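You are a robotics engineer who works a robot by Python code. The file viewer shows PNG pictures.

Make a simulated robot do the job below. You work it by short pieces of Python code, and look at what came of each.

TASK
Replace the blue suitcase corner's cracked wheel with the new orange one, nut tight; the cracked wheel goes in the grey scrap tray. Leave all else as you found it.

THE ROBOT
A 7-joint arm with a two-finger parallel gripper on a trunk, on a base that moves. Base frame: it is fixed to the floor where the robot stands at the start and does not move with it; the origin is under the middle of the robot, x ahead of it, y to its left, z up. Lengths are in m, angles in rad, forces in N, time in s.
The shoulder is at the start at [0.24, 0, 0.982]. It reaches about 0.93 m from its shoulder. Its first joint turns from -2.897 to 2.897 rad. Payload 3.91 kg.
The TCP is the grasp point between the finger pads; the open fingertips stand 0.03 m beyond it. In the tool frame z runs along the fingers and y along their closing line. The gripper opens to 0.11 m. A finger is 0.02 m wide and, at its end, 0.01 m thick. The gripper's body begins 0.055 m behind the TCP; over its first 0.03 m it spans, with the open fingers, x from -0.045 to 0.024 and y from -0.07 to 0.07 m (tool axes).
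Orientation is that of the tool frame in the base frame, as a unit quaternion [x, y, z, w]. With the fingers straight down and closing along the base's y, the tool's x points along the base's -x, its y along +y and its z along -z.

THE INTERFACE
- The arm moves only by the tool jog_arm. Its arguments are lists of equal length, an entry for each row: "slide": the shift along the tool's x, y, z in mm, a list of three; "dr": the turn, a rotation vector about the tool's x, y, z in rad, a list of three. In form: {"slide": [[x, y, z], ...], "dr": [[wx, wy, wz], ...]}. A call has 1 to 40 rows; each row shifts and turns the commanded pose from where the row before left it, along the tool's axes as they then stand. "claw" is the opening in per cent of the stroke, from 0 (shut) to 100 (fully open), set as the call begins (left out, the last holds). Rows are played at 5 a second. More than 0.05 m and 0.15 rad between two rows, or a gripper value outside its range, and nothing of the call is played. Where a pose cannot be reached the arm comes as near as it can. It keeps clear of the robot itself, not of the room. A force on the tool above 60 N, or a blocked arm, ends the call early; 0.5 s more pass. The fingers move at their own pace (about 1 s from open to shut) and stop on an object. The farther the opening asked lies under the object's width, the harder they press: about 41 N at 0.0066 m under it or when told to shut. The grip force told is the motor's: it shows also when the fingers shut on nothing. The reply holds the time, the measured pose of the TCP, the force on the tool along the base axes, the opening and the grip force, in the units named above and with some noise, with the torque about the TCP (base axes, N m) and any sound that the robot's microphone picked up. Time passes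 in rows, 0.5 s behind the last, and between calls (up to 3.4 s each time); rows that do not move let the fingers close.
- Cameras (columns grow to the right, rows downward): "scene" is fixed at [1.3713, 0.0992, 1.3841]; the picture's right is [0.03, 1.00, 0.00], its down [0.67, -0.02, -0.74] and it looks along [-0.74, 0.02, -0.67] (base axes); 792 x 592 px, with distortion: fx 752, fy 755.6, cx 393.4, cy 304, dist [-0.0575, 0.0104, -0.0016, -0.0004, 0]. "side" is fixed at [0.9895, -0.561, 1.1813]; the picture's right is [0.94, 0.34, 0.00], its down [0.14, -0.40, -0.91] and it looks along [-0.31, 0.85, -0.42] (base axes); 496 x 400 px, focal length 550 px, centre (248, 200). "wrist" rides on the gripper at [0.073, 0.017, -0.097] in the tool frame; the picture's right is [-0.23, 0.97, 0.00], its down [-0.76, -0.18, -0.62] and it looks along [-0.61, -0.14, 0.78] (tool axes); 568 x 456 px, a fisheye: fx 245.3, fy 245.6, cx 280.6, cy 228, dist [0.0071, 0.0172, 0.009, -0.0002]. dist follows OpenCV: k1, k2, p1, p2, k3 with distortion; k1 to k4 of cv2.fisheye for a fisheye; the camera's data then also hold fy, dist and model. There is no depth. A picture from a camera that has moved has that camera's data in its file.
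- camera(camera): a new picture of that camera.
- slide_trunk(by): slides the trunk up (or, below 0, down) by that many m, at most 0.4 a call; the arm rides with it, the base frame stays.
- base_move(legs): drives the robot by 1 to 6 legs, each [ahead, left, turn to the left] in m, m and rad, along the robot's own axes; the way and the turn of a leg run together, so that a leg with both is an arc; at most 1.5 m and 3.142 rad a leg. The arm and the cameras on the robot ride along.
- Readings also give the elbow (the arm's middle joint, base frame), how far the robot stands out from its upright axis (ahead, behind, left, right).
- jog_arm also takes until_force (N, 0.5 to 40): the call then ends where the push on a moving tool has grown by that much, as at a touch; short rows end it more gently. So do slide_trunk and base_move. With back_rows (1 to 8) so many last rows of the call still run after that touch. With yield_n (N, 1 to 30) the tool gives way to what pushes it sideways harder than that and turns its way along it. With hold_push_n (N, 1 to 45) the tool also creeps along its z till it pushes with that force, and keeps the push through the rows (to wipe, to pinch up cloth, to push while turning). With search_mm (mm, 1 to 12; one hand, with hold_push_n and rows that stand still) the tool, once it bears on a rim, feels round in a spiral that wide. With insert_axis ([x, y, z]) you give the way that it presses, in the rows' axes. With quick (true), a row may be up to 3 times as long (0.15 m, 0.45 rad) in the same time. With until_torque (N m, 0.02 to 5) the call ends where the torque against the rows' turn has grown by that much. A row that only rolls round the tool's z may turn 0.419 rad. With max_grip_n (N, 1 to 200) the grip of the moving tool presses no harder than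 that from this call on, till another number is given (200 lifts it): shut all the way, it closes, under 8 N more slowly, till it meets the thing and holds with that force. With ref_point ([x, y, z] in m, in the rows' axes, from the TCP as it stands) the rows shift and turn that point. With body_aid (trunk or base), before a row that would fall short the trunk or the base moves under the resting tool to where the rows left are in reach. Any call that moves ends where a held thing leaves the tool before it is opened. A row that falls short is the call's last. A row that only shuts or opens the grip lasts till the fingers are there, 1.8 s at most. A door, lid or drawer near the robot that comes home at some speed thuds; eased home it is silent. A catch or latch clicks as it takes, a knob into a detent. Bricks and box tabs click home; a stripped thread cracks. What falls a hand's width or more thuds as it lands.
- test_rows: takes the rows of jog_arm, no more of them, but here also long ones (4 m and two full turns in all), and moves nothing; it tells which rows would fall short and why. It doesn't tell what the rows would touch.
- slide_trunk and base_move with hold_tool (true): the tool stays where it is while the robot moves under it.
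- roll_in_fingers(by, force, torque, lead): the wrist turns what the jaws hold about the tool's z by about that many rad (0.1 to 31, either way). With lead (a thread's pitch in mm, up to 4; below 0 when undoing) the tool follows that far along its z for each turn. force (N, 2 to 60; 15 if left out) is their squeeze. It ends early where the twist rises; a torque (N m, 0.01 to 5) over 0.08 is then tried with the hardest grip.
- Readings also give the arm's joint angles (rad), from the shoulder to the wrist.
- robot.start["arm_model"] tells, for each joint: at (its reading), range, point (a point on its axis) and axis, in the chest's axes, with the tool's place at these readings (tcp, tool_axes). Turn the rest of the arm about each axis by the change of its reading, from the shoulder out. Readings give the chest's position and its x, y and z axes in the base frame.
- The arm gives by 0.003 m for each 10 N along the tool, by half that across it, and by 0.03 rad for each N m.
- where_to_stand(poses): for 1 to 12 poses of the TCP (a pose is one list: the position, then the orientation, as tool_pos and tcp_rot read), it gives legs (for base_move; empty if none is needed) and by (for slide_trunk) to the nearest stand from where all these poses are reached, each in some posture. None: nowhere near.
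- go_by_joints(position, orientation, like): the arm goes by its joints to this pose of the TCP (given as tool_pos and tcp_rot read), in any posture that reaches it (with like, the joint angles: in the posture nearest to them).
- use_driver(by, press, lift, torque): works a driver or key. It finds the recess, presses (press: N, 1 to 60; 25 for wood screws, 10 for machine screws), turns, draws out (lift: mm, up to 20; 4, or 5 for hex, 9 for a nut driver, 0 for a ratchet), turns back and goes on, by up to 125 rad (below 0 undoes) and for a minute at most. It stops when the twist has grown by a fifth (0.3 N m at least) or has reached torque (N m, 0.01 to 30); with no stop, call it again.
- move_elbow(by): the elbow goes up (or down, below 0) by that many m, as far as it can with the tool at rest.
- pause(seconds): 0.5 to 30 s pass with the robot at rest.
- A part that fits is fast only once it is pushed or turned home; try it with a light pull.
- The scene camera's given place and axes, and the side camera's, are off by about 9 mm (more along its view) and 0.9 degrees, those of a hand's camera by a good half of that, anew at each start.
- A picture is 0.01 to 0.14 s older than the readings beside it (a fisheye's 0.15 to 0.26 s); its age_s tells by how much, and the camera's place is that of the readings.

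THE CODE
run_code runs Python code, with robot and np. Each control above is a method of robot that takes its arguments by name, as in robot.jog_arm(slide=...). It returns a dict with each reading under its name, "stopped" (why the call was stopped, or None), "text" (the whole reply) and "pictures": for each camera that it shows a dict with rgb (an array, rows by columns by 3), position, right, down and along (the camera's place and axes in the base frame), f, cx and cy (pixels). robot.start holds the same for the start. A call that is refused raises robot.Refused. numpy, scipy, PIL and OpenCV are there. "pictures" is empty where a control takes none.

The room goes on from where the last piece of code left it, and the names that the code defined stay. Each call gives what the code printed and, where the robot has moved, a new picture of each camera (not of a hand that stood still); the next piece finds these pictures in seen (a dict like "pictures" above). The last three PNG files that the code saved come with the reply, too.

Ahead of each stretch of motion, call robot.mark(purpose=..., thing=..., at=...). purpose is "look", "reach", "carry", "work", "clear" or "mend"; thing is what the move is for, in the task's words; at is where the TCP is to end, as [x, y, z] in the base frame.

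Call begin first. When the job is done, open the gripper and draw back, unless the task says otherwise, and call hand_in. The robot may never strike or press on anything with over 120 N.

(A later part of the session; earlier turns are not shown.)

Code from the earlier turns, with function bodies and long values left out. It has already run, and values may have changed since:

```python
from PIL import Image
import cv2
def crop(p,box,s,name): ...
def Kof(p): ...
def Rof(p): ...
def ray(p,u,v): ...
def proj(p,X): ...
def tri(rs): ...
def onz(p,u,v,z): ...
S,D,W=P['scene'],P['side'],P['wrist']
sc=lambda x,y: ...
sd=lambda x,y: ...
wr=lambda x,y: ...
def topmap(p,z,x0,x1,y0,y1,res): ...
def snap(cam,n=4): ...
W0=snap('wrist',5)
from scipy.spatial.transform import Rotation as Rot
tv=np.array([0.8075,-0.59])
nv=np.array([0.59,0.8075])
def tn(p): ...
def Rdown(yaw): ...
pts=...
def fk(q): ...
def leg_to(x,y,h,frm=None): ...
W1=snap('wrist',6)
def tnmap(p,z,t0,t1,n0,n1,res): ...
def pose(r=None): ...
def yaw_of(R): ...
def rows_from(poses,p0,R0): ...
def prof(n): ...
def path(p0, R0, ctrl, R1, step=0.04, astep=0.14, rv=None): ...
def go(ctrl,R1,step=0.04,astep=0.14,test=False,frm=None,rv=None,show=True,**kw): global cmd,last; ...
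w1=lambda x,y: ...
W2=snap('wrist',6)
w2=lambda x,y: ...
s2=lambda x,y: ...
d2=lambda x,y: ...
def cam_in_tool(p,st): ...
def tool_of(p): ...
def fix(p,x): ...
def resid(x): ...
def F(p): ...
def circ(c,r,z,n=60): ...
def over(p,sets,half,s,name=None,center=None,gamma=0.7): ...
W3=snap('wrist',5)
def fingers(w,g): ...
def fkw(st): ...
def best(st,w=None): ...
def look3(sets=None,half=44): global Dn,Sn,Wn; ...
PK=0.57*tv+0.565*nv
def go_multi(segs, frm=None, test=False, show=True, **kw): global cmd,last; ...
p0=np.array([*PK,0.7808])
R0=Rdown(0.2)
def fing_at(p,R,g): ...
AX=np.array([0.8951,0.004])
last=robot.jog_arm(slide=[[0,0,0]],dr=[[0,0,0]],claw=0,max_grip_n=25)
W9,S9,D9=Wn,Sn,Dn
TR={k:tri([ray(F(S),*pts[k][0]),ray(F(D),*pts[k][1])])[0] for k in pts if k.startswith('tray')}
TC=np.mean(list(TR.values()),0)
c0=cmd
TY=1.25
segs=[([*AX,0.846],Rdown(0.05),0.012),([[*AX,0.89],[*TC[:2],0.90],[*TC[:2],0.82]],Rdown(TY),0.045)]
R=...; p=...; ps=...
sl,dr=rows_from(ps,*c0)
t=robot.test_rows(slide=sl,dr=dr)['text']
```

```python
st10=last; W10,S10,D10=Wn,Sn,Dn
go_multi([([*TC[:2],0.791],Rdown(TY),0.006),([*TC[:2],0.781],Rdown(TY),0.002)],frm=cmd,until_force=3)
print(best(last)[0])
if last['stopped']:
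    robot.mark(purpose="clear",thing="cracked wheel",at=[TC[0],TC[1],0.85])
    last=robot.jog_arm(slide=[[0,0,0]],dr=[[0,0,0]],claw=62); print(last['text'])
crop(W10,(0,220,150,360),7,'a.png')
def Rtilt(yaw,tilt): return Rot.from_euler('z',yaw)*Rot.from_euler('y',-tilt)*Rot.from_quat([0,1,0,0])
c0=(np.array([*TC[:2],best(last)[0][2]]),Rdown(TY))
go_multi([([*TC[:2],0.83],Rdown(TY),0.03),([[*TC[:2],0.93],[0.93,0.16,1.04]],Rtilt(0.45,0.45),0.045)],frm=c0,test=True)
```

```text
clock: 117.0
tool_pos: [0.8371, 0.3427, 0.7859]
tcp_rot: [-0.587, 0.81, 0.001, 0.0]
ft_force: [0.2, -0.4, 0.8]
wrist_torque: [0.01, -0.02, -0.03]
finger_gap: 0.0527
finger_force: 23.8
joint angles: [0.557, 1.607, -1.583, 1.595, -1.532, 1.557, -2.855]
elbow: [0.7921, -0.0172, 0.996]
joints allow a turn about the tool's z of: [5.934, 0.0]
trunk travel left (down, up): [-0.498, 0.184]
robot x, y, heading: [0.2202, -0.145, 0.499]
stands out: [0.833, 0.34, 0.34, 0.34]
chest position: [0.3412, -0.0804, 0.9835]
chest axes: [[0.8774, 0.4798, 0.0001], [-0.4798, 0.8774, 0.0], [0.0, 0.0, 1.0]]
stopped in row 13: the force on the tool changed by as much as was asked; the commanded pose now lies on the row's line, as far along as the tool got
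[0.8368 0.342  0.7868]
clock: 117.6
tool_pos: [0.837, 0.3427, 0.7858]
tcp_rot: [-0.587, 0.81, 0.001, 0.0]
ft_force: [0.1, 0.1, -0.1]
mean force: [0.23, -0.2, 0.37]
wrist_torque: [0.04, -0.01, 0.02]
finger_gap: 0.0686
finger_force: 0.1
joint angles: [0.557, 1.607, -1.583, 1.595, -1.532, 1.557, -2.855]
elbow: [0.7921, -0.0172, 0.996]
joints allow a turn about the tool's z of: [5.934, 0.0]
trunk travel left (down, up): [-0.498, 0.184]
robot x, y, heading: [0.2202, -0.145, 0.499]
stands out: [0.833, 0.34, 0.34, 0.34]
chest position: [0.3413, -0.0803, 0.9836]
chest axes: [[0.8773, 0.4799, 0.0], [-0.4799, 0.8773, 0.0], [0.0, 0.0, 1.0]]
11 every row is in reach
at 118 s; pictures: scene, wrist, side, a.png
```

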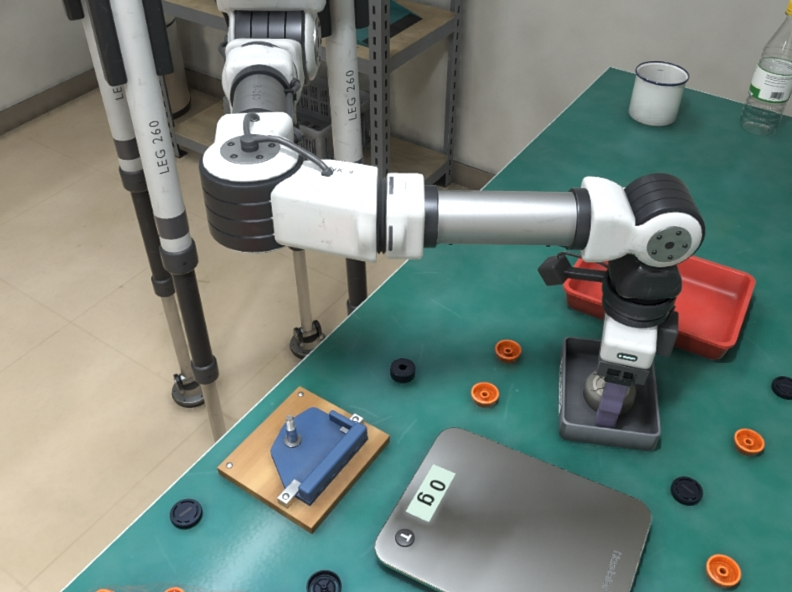

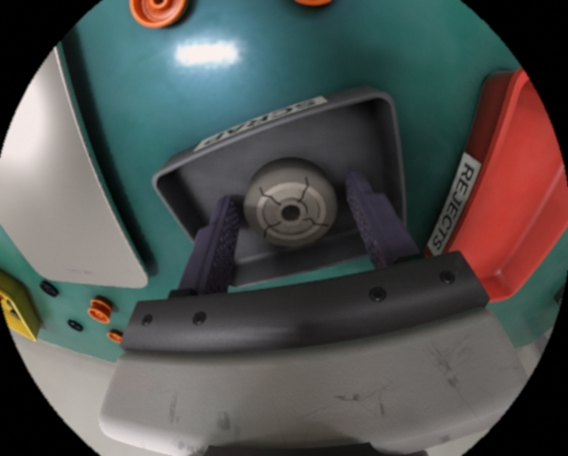

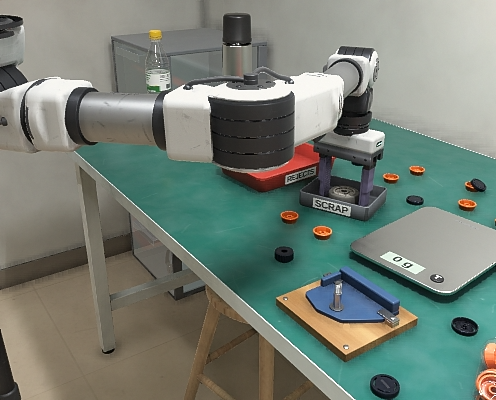

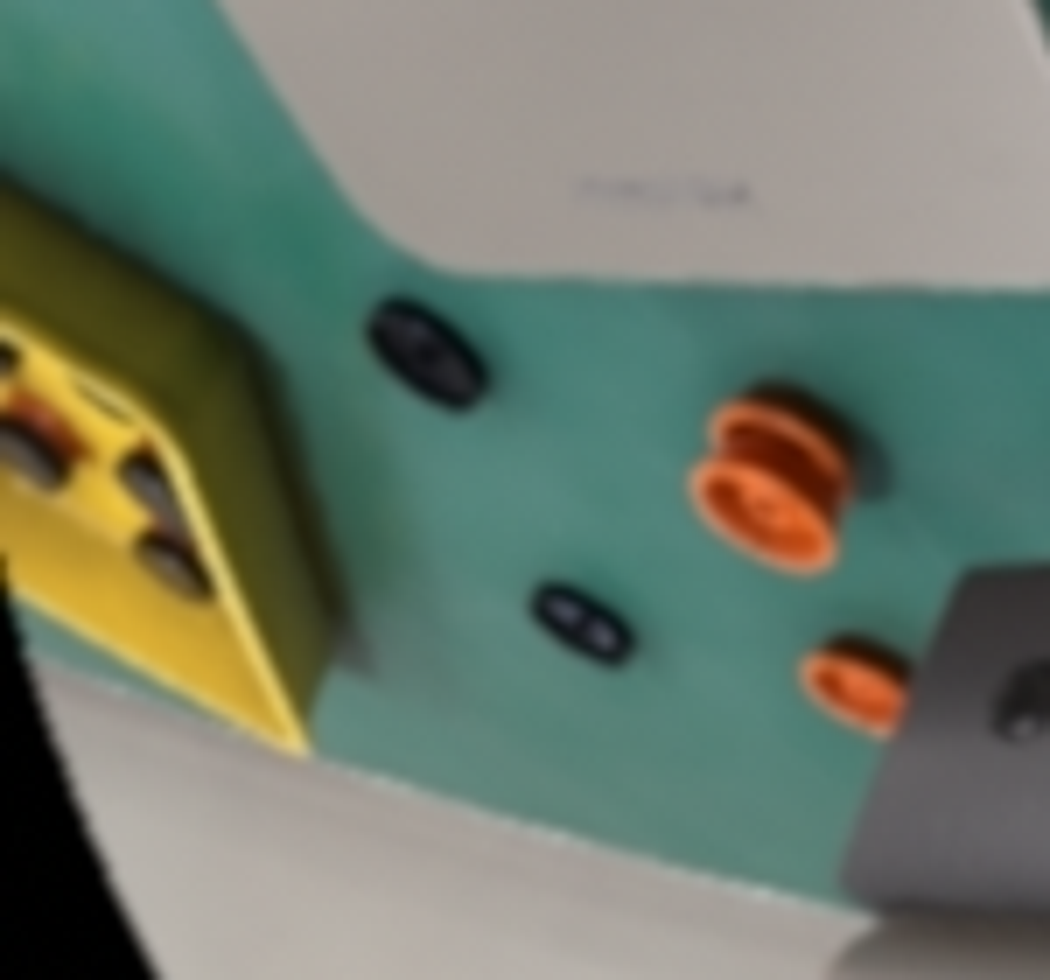

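```python
segs=[([[*TC[:2],0.93],[*TC[:2],1.05],[0.93,0.10,1.13]],Rtilt(-0.2,0.62),0.045)]
def tested(segs,frm):
    p,R=frm; ps=[]
    for s in segs:
        ps+=path(p,R,s[0] if np.ndim(s[0])==2 else [s[0]],s[1],*s[2:]); p,R=ps[-1]
    sl,dr=rows_from(ps,*frm); t=robot.test_rows(slide=sl,dr=dr)['text']; print(len(sl),t); return t.startswith('every row')
segs=[([*TC[:2],0.815],Rdown(TY),0.03),([[*TC[:2],0.98],[0.93,0.10,1.13]],Rtilt(-0.2,0.62),0.045)]
if tested(segs,c0):
    robot.mark(purpose="look",thing="new orange wheel",at=[0.93,0.10,1.13])
    go_multi(segs,frm=c0)
    look3(); st11=last; W11,S11,D11=Wn,Sn,Dn
    Image.fromarray(W11['rgb'][::-1,::-1]).resize((1136,912),Image.BICUBIC).save('a.png')
    Image.fromarray(tnmap(F(W11),0.755,0.6,2.8,0.3,1.3,0.0018)).save('m.png')
```

```text
14 every row is in reach
clock: 120.8
tool_pos: [0.9287, 0.098, 1.1307]
tcp_rot: [0.095, 0.948, -0.027, 0.303]
ft_force: [0.1, -0.5, 0.0]
wrist_torque: [-0.04, 0.0, -0.04]
finger_gap: 0.0686
finger_force: 0.1
joint angles: [1.143, 2.04, -1.094, 1.738, -1.63, 1.803, -1.815]
elbow: [0.6985, -0.1919, 1.1628]
joints allow a turn about the tool's z of: [4.712, -1.047]
trunk travel left (down, up): [-0.498, 0.184]
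robot x, y, heading: [0.2202, -0.145, 0.499]
stands out: [0.789, 0.34, 0.34, 0.346]
chest position: [0.3399, -0.0791, 0.9837]
chest axes: [[0.8773, 0.4799, 0.0], [-0.4799, 0.8773, 0.0001], [0.0001, 0.0, 1.0]]
best [0.9285 0.0977 1.1301]
at 121 s; pictures: scene, wrist, side, a.png, m.png
```

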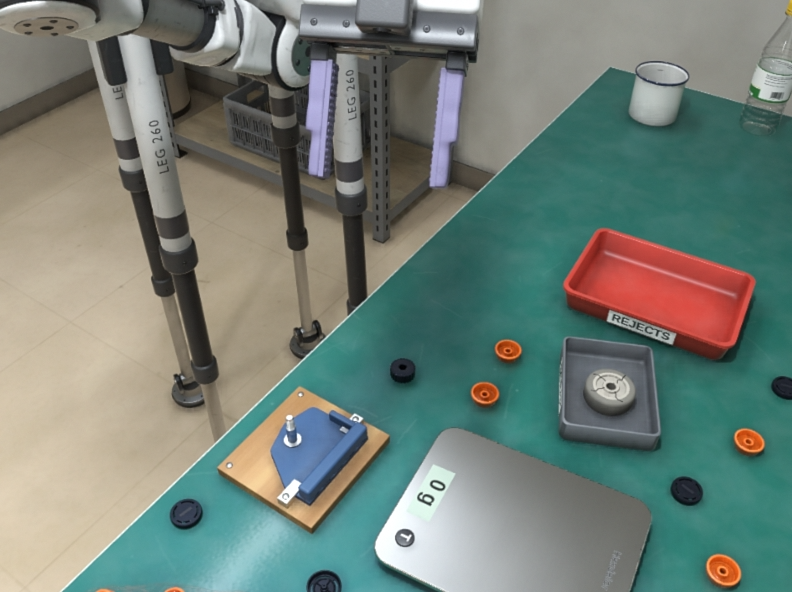

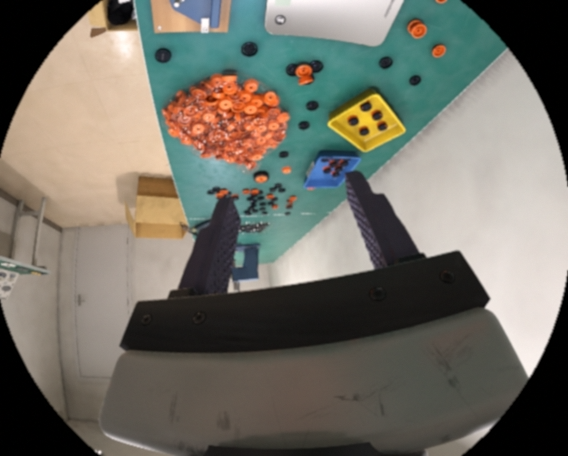

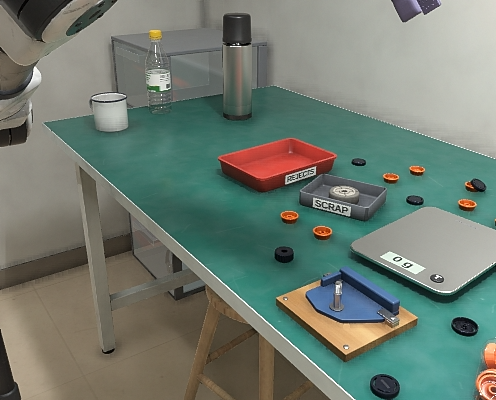

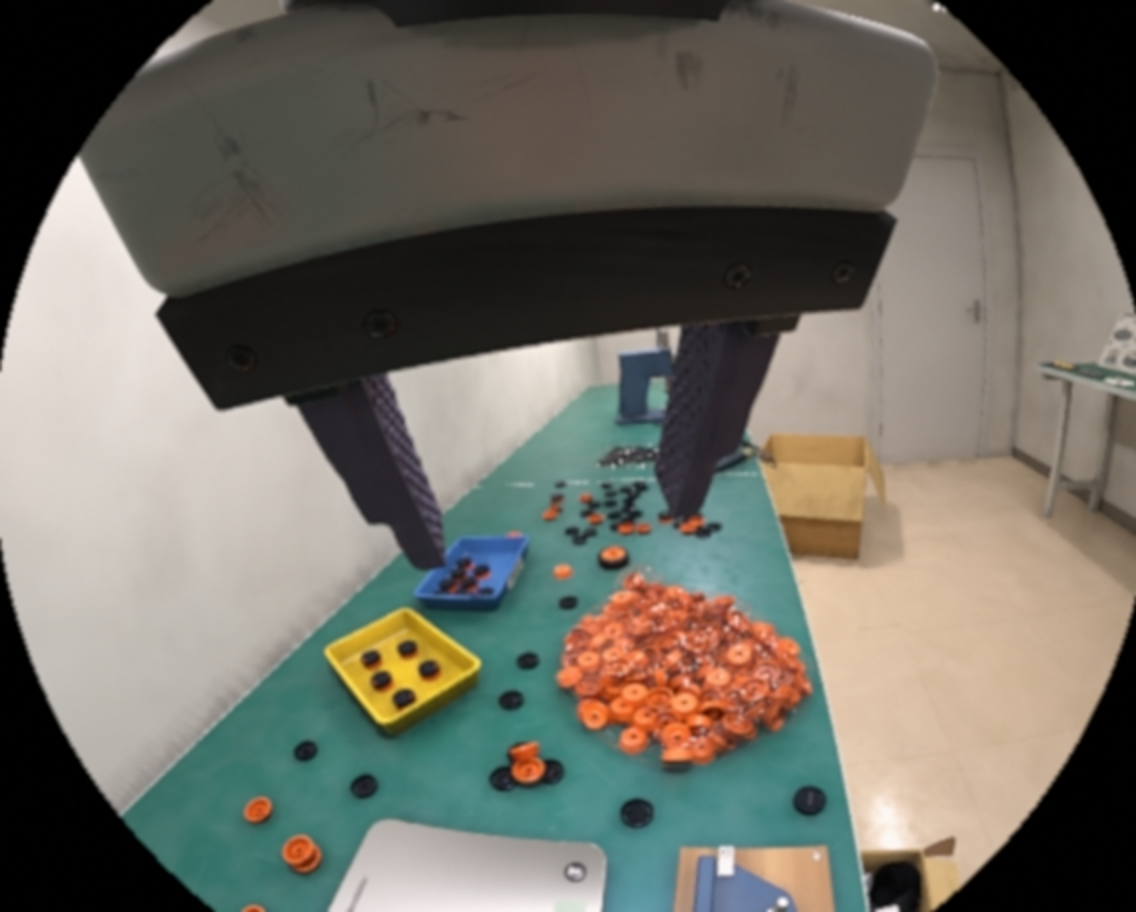

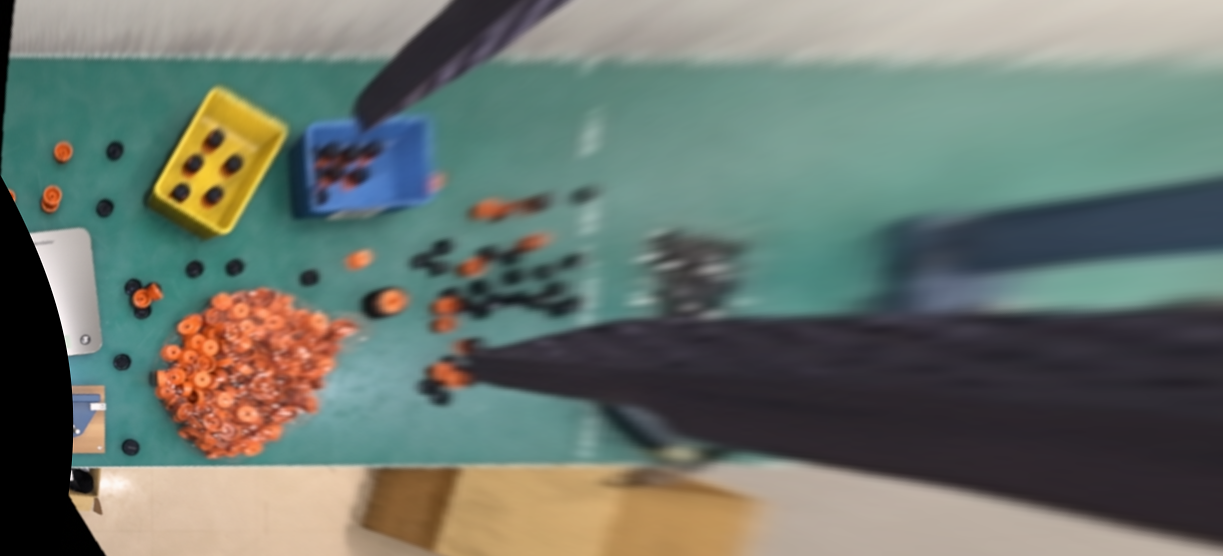

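```python
crop(W11,(225,140,305,215),11,'a.png')
r11=lambda x,y:(567-(x/2-.25),455-(y/2-.25))
X,e=tri([ray(F(W11),*r11(613.5,553.5)),ray(F(W2),440+247/3.4-.5,80+757/3.4-.5)]); print(X,e,tn(X))
NW=onz(F(W11),*r11(613.5,553.5),0.7705); print(NW,tn(NW))
# carton 1
for nm,rs in dict(flapB=[(W0,(192,170)),(W1,(121,73)),(W11,r11(953,838)),(W9,(119,141))],flapA=[(W0,(223,91)),(W9,(152,39))],flapC=[(W0,(250,82)),(W9,(180,25)),(W1,(220,9))],rim2=[(W0,(212,172)),(W9,(139,141)),(W11,r11(925,852))]).items():
    X,e=tri([ray(F(p),*uv) for p,uv in rs]); print(nm,X,e,tn(X))
for uv in [(858,557),(790,555)]: print('carton2',tn(onz(F(W11),*r11(*uv),0)))
print('side cam in W11',proj(F(W11),D['position']),'scene',proj(F(W11),S['position']))
print('far bench leg',tn(onz(F(W2),67,254,0)),'me',tn(np.array(last['robot x, y, heading'])))
crop(W11,(0,0,200,300),3.3,'b.png')
Image.fromarray(np.hstack([tnmap(F(p),0.0,-0.5,2.3,-1.4,0.7,0.005) for p in (W0,W2)])).save('m.png')
```

```text
[ 1.4689 -0.1469  0.7732] [0.0014, 0.0014] [1.2728 0.748 ]
[ 1.4737 -0.1474  0.7705] [1.277  0.7505]
flapB [ 0.917  -0.5994  0.1286] [0.0018, 0.0048, 0.0017, 0.0039] [1.0941 0.057 ]
flapA [ 0.632  -0.3551  0.0937] [0.0002, 0.0002] [0.7198 0.0862]
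flapC [ 0.6278 -0.2379  0.1182] [0.0013, 0.007, 0.0069] [0.6474 0.1783]
rim2 [ 0.9359 -0.4927  0.1715] [0.0007, 0.0089, 0.0089] [1.0465 0.1543]
carton2 [ 2.4999 -0.0826]
carton2 [2.5607 0.2292]
side cam in W11 [[ 40.0906 319.7252]] scene [[374.3906 379.5105]]
far bench leg [ 0.3957 -1.2792] me [0.2634 0.0128]
at 121 s; pictures: a.png, b.png, m.png
```

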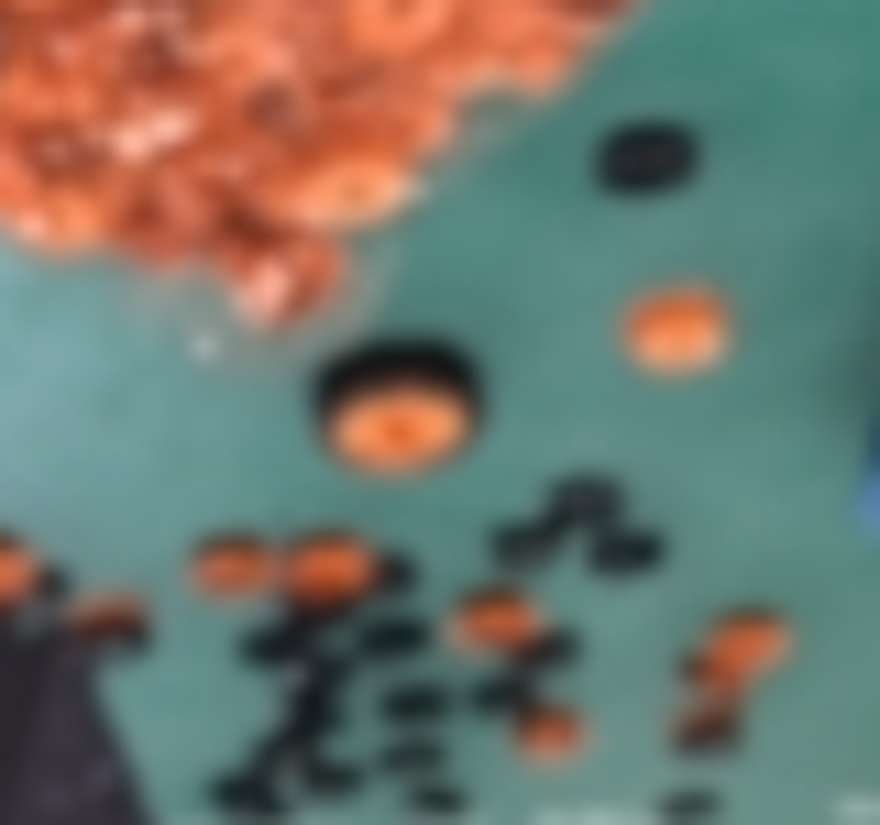

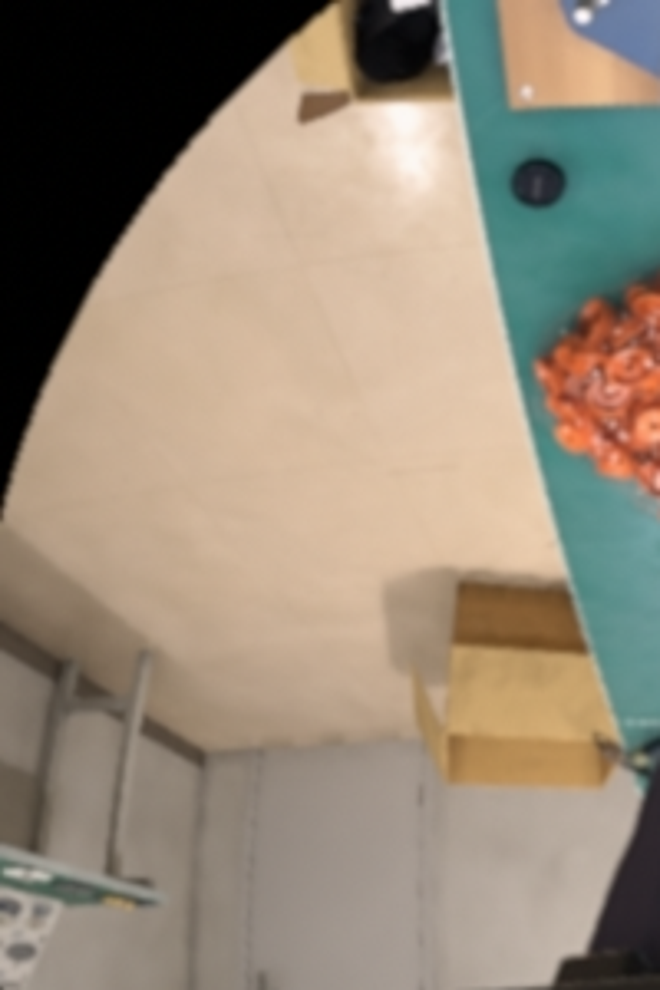

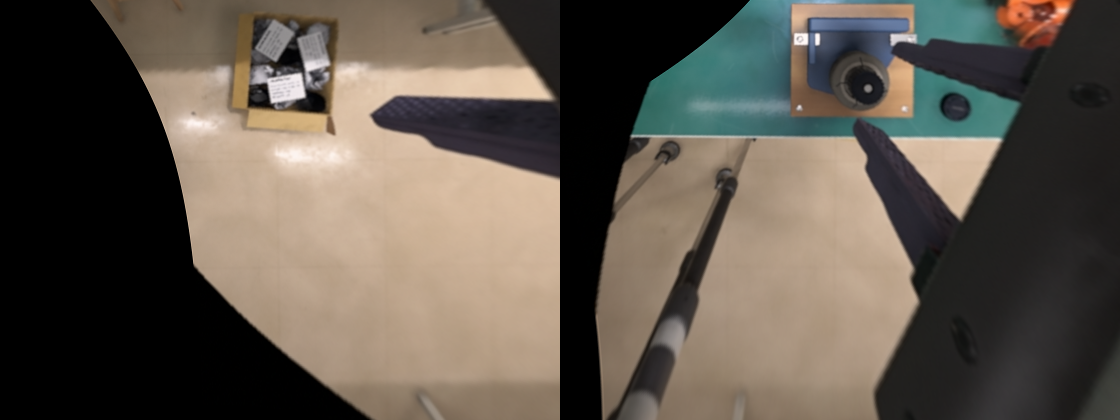

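```python
def cr(p,c,h,s,gamma=0.8):
    return np.array(Image.fromarray(((p['rgb']/255.)**gamma*255).astype(np.uint8)).crop((c[0]-h,c[1]-h,c[0]+h,c[1]+h)).resize((2*h*s,2*h*s),Image.BICUBIC))
Image.fromarray(np.hstack([cr(W2,(428,222),30,7),cr(W3,(450,243),30,7),cr(W11,(229,80),30,7)])).save('a.png')
sets=[circ(NW,.027,.753,24),circ(NW,.019,.7705,24)]
Image.fromarray(np.hstack([over(W11,sets,20,10),over(W2,sets,20,10),over(W3,sets,20,10)])).save('b.png')
X,e=tri([ray(F(W11),229,79),ray(F(W2),428,222),ray(F(W3),451,243)]); print(X,e,tn(X))
sets=[circ(X,.027,X[2]-.015,24),circ(X,.016,X[2],24)]
Image.fromarray(np.hstack([over(W11,sets,30,7),over(W2,sets,30,7),over(W3,sets,30,7)])).save('c.png')
```

```text
[ 1.0809 -0.0207  0.7632] [0.0018, 0.001, 0.002] [0.885 0.621]
at 121 s; pictures: a.png, b.png, c.png
```

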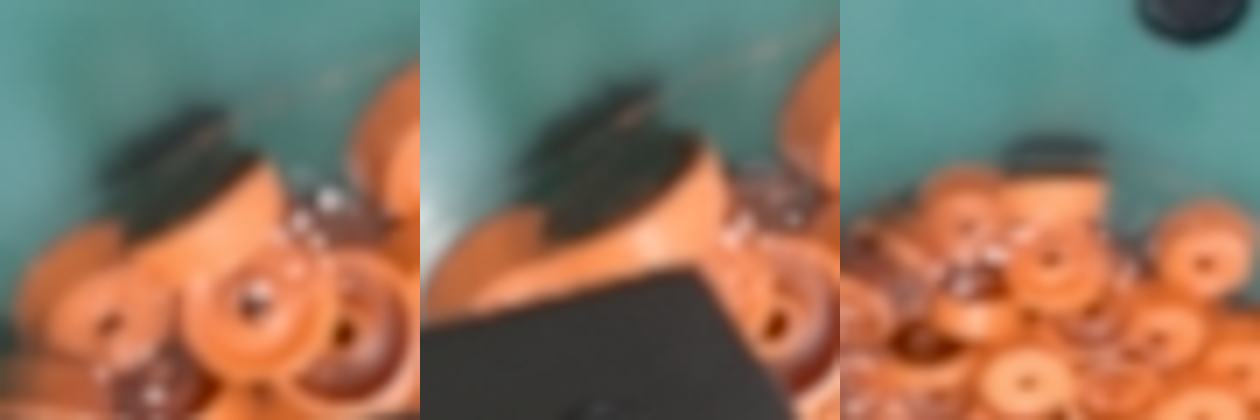

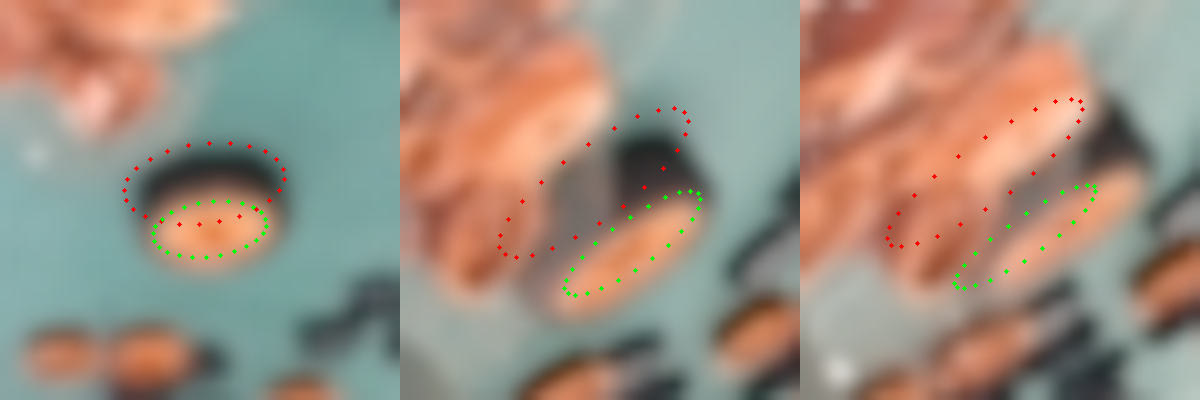

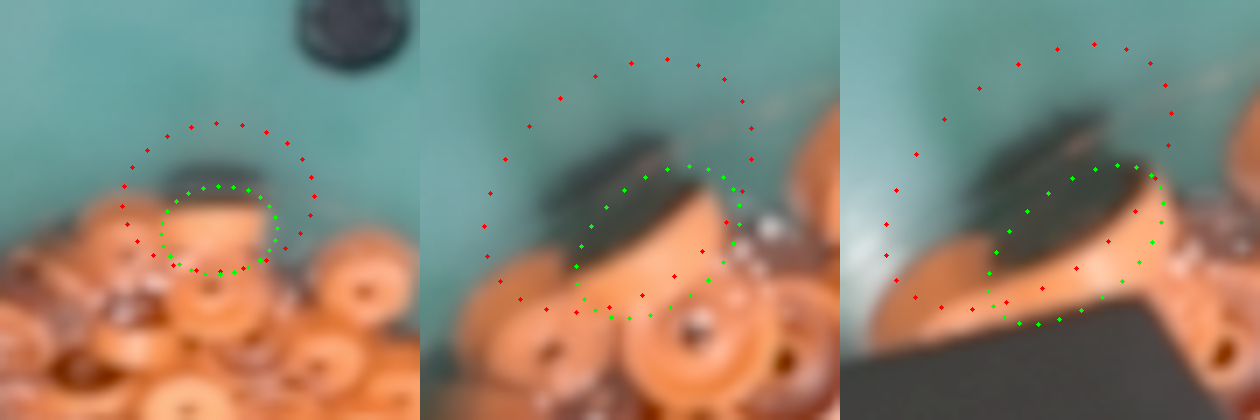

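```python
def xy(t,n): return t*tv+n*nv
def legs_through(wps):
    frm=list(last['robot x, y, heading']); L=[]
    for t,n,h in wps:
        p=xy(t,n); L.append(leg_to(p[0],p[1],h,frm)); frm=[p[0],p[1],h]
    return L
def check_legs(L):
    x,y,h=last['robot x, y, heading']; m=9
    ob=np.vstack([np.linspace(a,b,20) for a,b in [((.645,.56),(.645,.178)),((.645,.178),(.70,.085)),((.70,.085),(1.094,.057)),((1.094,.057),(1.08,.56))]])
    for a,l,th in L:
        for i in range(100):
            hh=h+th/200; x+=(a*np.cos(hh)-l*np.sin(hh))/100; y+=(a*np.sin(hh)+l*np.cos(hh))/100; h+=th/100
            m=min(m,np.linalg.norm(ob-tn(np.array([x,y])),axis=1).min())
    return m,tn(np.array([x,y])),h
L=legs_through([(0.60,-0.34,0.72),(1.36,-0.34,1.08),(1.50,0.03,1.38)]); print(L,check_legs(L))
robot.mark(purpose="reach",thing="new orange wheel",at=[NW[0],NW[1],1.13])
last=robot.base_move(legs=L); print(last['text'])
W12=snap('wrist',5); st12=last
Image.fromarray(tnmap(F(W12),0.765,1.05,1.55,0.55,1.0,0.0006)).save('m.png')
```

```text
[[-0.2250397229766147, -0.4338271187944029, 0.22099999999999997], [0.030402157146338073, -0.7635742606213058, 0.3600000000000001], [0.3156746364879618, -0.24094234170920428, 0.2999999999999998]] (np.float64(0.3792004072452403), array([1.5002, 0.03  ]), 1.3799999999999983)
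clock: 132.9
tool_pos: [1.4941, -0.1614, 1.1308]
tcp_rot: [-0.32, 0.897, 0.104, 0.286]
ft_force: [-0.9, -0.4, -0.4]
wrist_torque: [0.05, 0.0, -0.02]
finger_gap: 0.0686
finger_force: 0.2
joint angles: [1.141, 2.042, -1.094, 1.737, -1.63, 1.803, -1.817]
elbow: [1.5747, -0.5269, 1.1566]
trunk travel left (down, up): [-0.499, 0.184]
robot x, y, heading: [1.2296, -0.8639, 1.384]
stands out: [0.789, 0.34, 0.34, 0.345]
chest position: [1.2584, -0.7275, 0.984]
chest axes: [[0.1868, 0.9824, 0.0004], [-0.9824, 0.1868, -0.0001], [-0.0002, -0.0004, 1.0]]
at 133 s; pictures: scene, wrist, side, m.png
```

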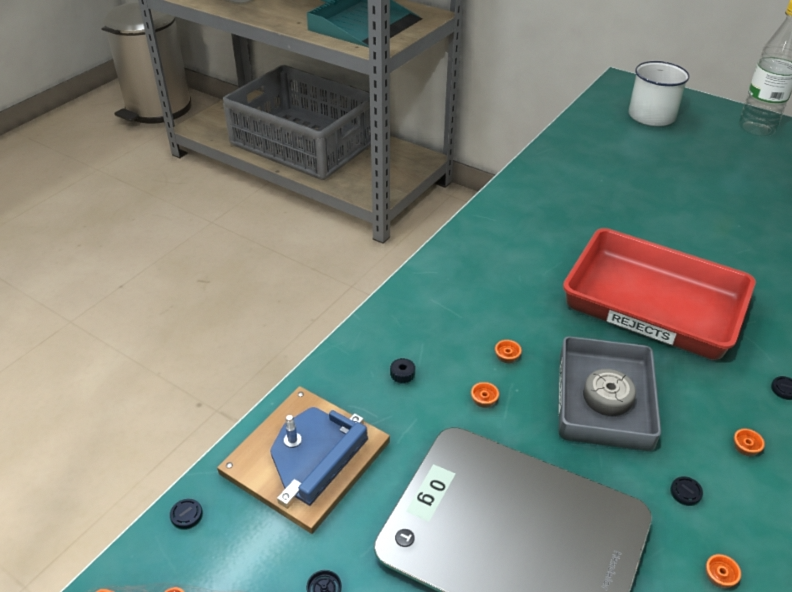

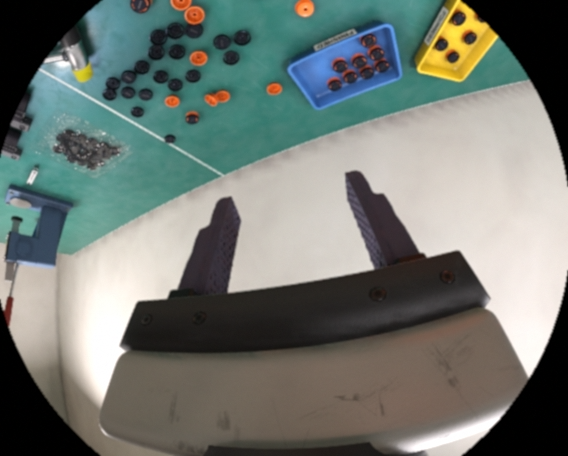

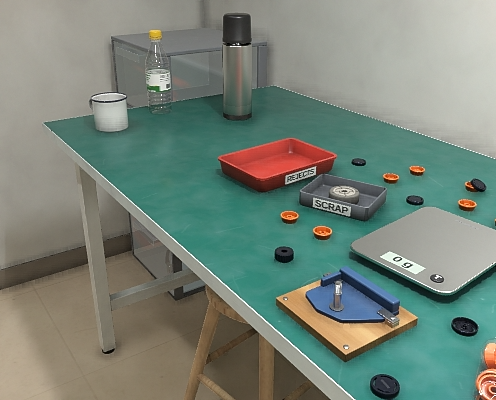

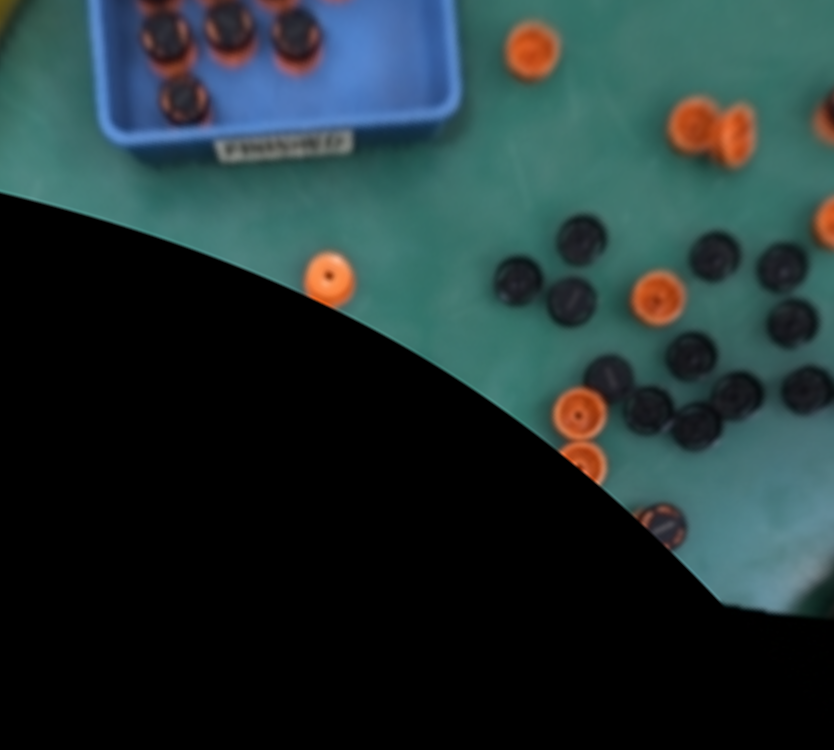

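```python
c0=best(last,W12); YW=0.35
segs=[([[*NW[:2],1.02],[*NW[:2],0.86]],Rdown(YW),0.045)]
if tested(segs,c0):
    robot.mark(purpose="reach",thing="new orange wheel",at=[NW[0],NW[1],0.784])
    go_multi(segs,frm=c0)
    W13=snap('wrist',6); st13=last
    Image.fromarray(tnmap(F(W13),0.7705,1.15,1.41,0.63,0.87,0.0003)).save('m.png')
    over(W13,[circ(NW,.027,.7665),circ(NW,.0195,.7705),circ(NW,.0055,.7705,16)],80,6,'a.png')
```

```text
8 every row is in reach
clock: 135.0
tool_pos: [1.4749, -0.1467, 0.859]
tcp_rot: [-0.172, 0.985, 0.001, -0.001]
ft_force: [0.1, -0.3, -0.3]
wrist_torque: [0.03, -0.04, 0.05]
finger_gap: 0.0686
finger_force: 0.1
joint angles: [1.059, 1.681, -1.464, 1.7, -1.445, 1.66, -1.452]
elbow: [1.6068, -0.4835, 1.0276]
joints allow a turn about the tool's z of: [4.538, -1.396]
trunk travel left (down, up): [-0.499, 0.184]
robot x, y, heading: [1.2301, -0.8636, 1.384]
stands out: [0.812, 0.34, 0.34, 0.362]
chest position: [1.259, -0.7275, 0.9841]
chest axes: [[0.1867, 0.9824, 0.0001], [-0.9824, 0.1867, 0.0], [0.0, 0.0, 1.0]]
at 135 s; pictures: scene, wrist, side, m.png, a.png
```

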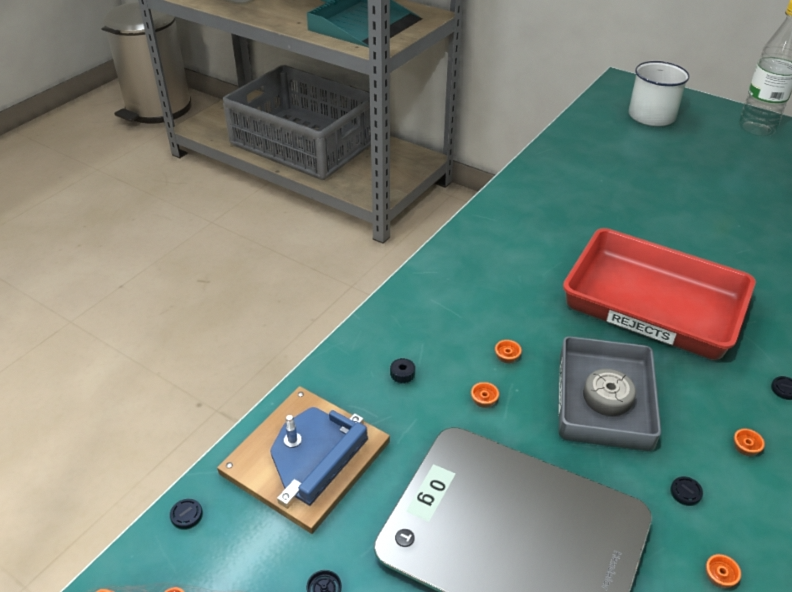

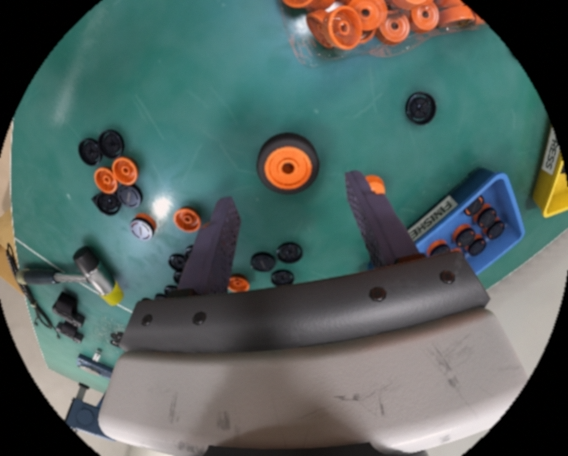

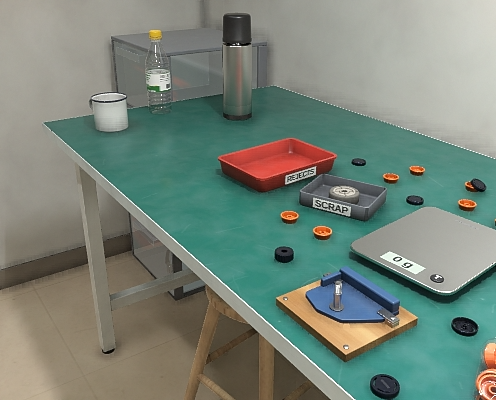

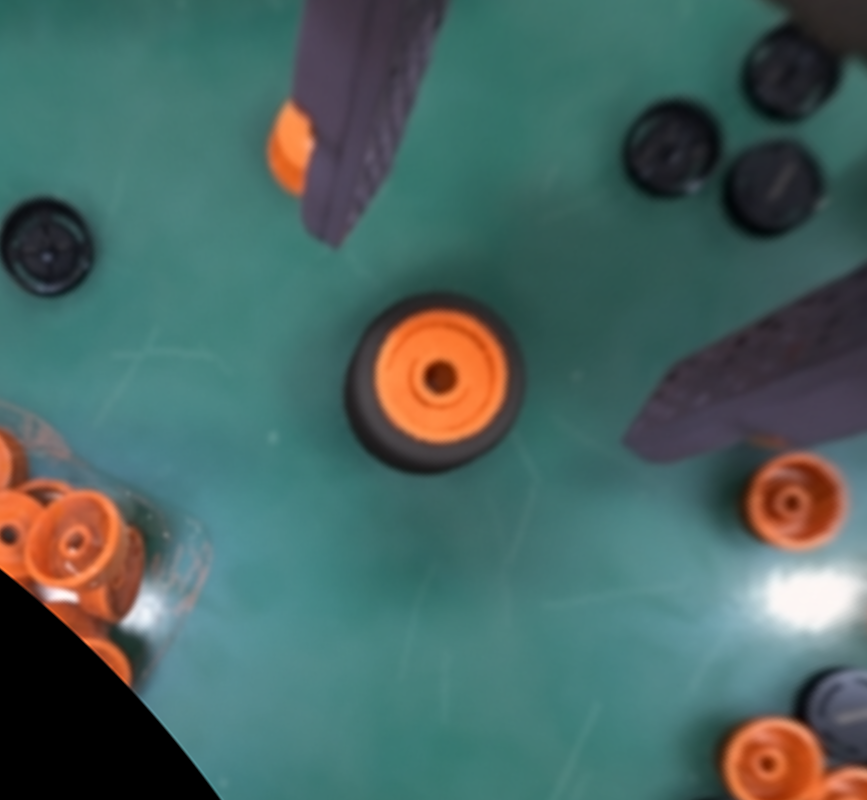

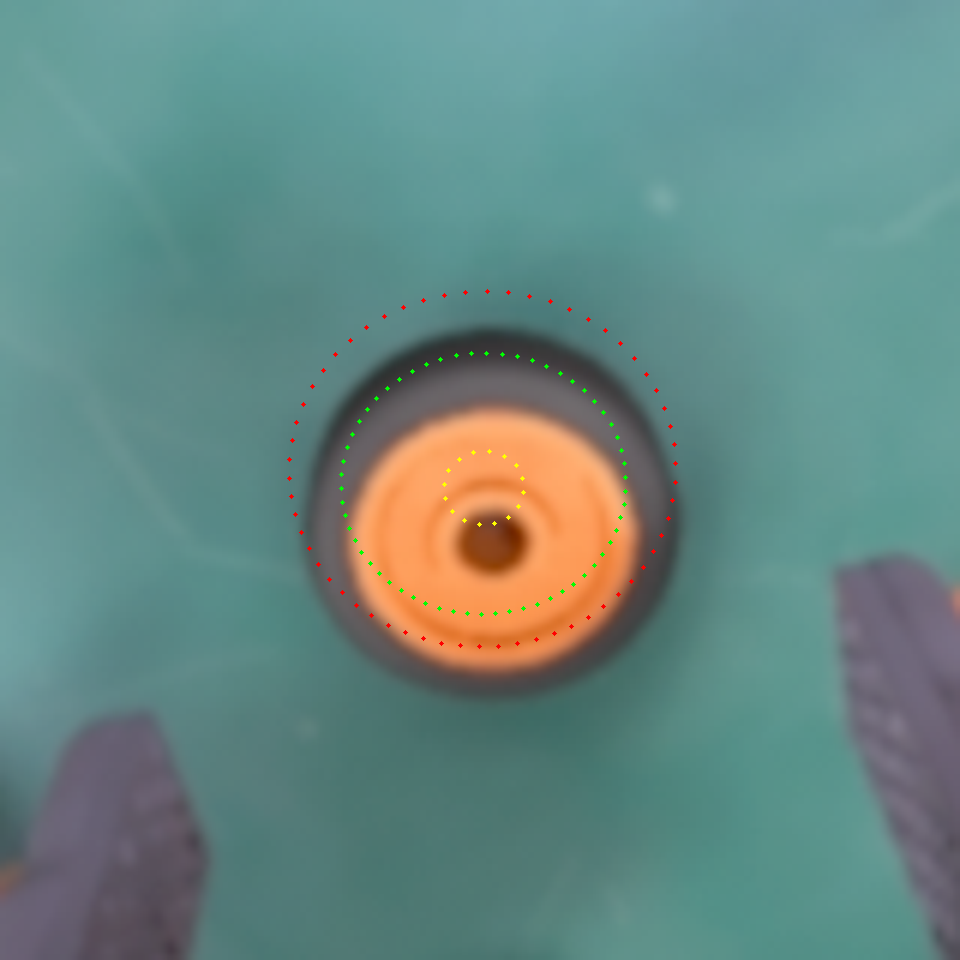

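```python
def in_tool(w,uv,zt):
    t,R=tool_of(w); o,d=ray(F(w),*uv); o=R.inv().apply(o-t); d=R.inv().apply(d); return o+d*(zt-o[2])/d[2]
def dark_centre(p,c,h=8,ch=0):
    x0,y0=int(round(c[0]))-h,int(round(c[1]))-h
    g=p['rgb'][y0:y0+2*h+1,x0:x0+2*h+1,ch].astype(np.float32); s=8
    G=cv2.resize(g,None,fx=s,fy=s,interpolation=cv2.INTER_CUBIC); m=G.shape[0]//2
    th=(G[m-12:m+12,m-12:m+12].mean()+np.percentile(G,80))/2
    n,lab=cv2.connectedComponents((G<th).astype(np.uint8)); ys,xs=np.nonzero(lab==lab[m,m])
    return np.array([x0+(xs.mean()+.5)/s-.5,y0+(ys.mean()+.5)/s-.5]),np.sqrt(len(xs)/np.pi)/s
uvo,r=dark_centre(W10,(291,213),14); print('old bore',uvo,r,in_tool(W10,uvo,0.0133))
uvn,r=dark_centre(W13,(288,168),10); print(uvn,r)
Xn=onz(F(W13),*uvn,0.7705); print(Xn,tool_of(W13)[0],best(last,W13)[0],cmd[0])
bias=in_tool(W10,uvo,0.0133)
rel=Xn-tool_of(W13)[0]-Rdown(YW).apply([0,bias[1],0])
tgt=np.array([*(cmd[0][:2]+rel[:2]),0.7845]); print(tgt)
robot.mark(purpose="reach",thing="new orange wheel",at=tgt.tolist())
go([[*tgt[:2],0.835],tgt],Rdown(YW),frm=cmd,step=0.018)
W14=snap('wrist',4); uv,r=dark_centre(W14,(291,213),14); print(uv,r,in_tool(W14,uv,best(last,W14)[0][2]-0.7705))
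crop(W14,(200,130,380,290),5,'a.png')
```

```text
old bore [290.4807 212.7121] 8.73640328719474 [-0.0006  0.0003  0.0133]
[287.6808 167.8494] 5.72068485177002
[ 1.4816 -0.1452  0.7705] [ 1.475  -0.1473  0.859 ] [ 1.4751 -0.1468  0.8592] [ 1.4737 -0.1474  0.86  ]
[ 1.4805 -0.1455  0.7845]
clock: 136.6
tool_pos: [1.4812, -0.1458, 0.7854]
tcp_rot: [-0.172, 0.985, 0.001, -0.001]
ft_force: [0.6, 0.2, 0.3]
wrist_torque: [-0.04, 0.01, 0.02]
finger_gap: 0.0686
finger_force: 0.1
joint angles: [1.068, 1.59, -1.574, 1.71, -1.55, 1.562, -1.464]
elbow: [1.6098, -0.484, 0.9905]
joints allow a turn about the tool's z of: [4.538, -1.396]
trunk travel left (down, up): [-0.499, 0.184]
robot x, y, heading: [1.2301, -0.8636, 1.384]
stands out: [0.814, 0.34, 0.34, 0.365]
chest position: [1.259, -0.7274, 0.984]
chest axes: [[0.1867, 0.9824, 0.0], [-0.9824, 0.1867, 0.0], [0.0, 0.0, 1.0]]
[289.189  209.0716] 8.090884842245945 [ 0.0011 -0.      0.0146]
at 137 s; pictures: scene, wrist, side, a.png
```

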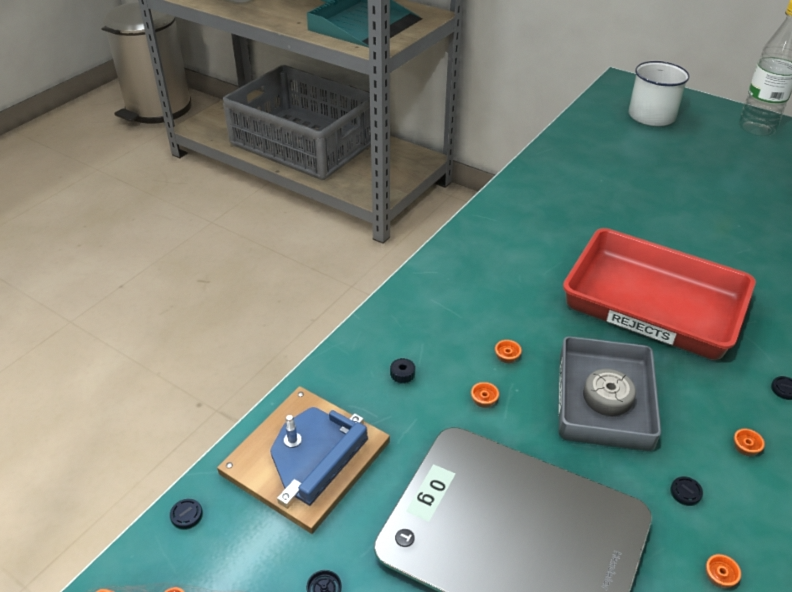

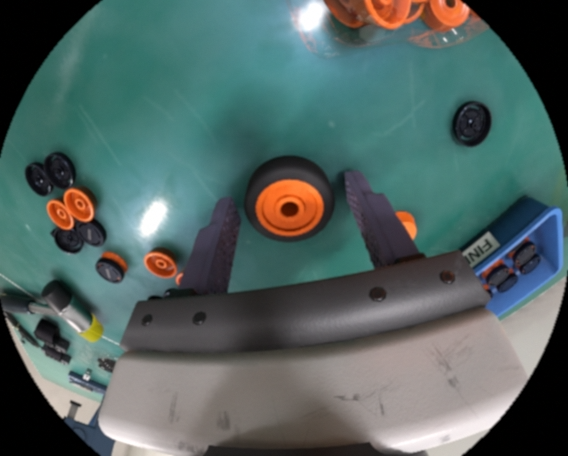

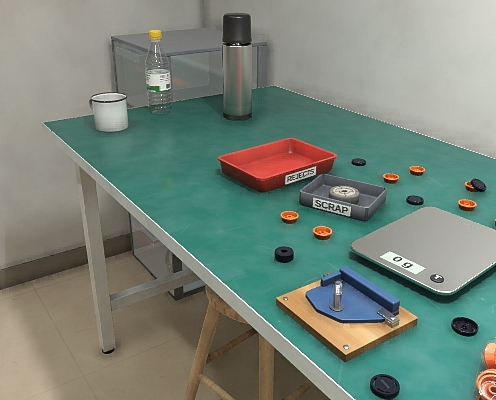

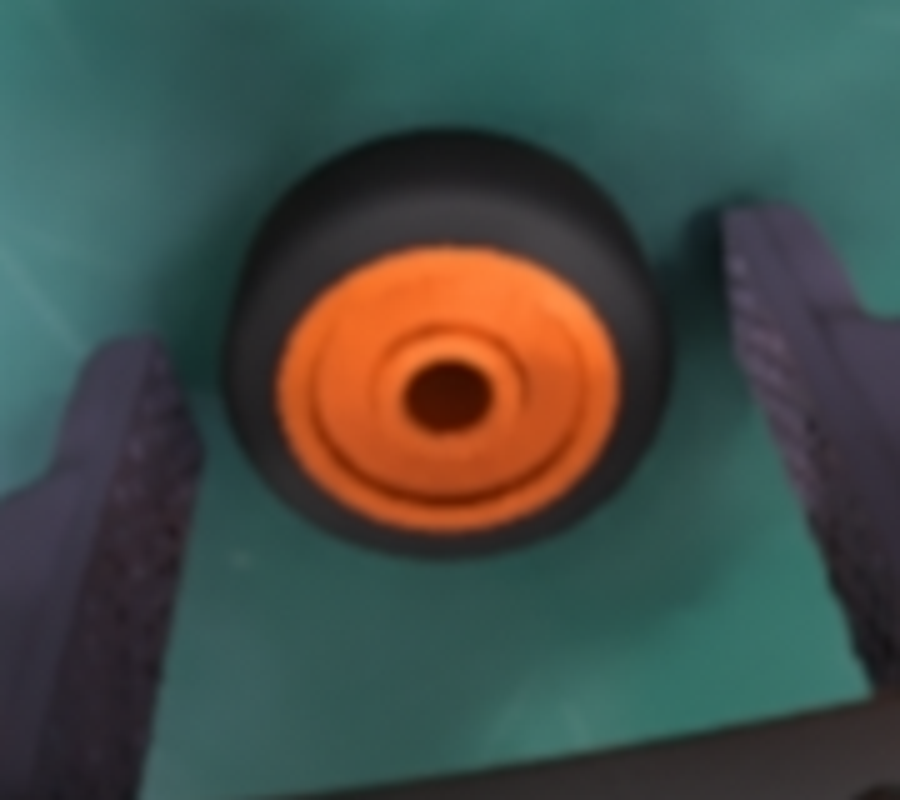

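```python
c0=cmd
last=robot.jog_arm(slide=[[0,0,0]],dr=[[0,0,0]],claw=0,max_grip_n=30); print(last['text'])
bx,by,bh=last['robot x, y, heading']
hp=np.array([bx,by,0])+Rot.from_euler('z',bh).apply([0.70,-0.114,0.94])
segs=[([c0[0]+[0,0,0.11],hp],Rdown(1.0),0.035)]
if 0.048<last['finger_gap']<0.056 and tested(segs,c0):
    robot.mark(purpose="carry",thing="new orange wheel",at=[*AX,0.803])
    go_multi(segs,frm=c0)
    W15=snap('wrist',4); print(dark_centre(W15,(290,210),14))
```

```text
clock: 138.3
tool_pos: [1.4812, -0.1458, 0.7855]
tcp_rot: [-0.172, 0.985, 0.001, -0.001]
ft_force: [-0.1, -0.5, -0.3]
mean force: [0.19, 0.13, -0.07]
wrist_torque: [0.03, -0.02, -0.01]
finger_gap: 0.0527
finger_force: 24.2
joint angles: [1.068, 1.59, -1.574, 1.71, -1.55, 1.562, -1.464]
elbow: [1.6098, -0.484, 0.9905]
joints allow a turn about the tool's z of: [4.538, -1.396]
trunk travel left (down, up): [-0.499, 0.184]
robot x, y, heading: [1.2301, -0.8636, 1.384]
stands out: [0.814, 0.34, 0.34, 0.365]
chest position: [1.259, -0.7274, 0.984]
chest axes: [[0.1867, 0.9824, 0.0], [-0.9824, 0.1867, 0.0], [0.0, 0.0, 1.0]]
7 every row is in reach
clock: 140.3
tool_pos: [1.4724, -0.1967, 0.94]
tcp_rot: [-0.477, 0.879, -0.002, -0.001]
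ft_force: [0.0, -0.7, -0.2]
wrist_torque: [0.02, -0.02, 0.01]
finger_gap: 0.0527
finger_force: 24.2
joint angles: [1.171, 1.806, -1.335, 1.805, -1.283, 1.742, -2.072]
elbow: [1.6112, -0.5207, 1.0772]
joints allow a turn about the tool's z of: [2.618, -0.873]
trunk travel left (down, up): [-0.499, 0.184]
robot x, y, heading: [1.2301, -0.8636, 1.384]
stands out: [0.753, 0.34, 0.34, 0.378]
chest position: [1.259, -0.7274, 0.9839]
chest axes: [[0.1867, 0.9824, -0.0001], [-0.9824, 0.1867, 0.0], [0.0, 0.0001, 1.0]]
(array([291.1346, 211.6168]), np.float64(8.328368005572079))
at 140 s; pictures: scene, wrist, side
```

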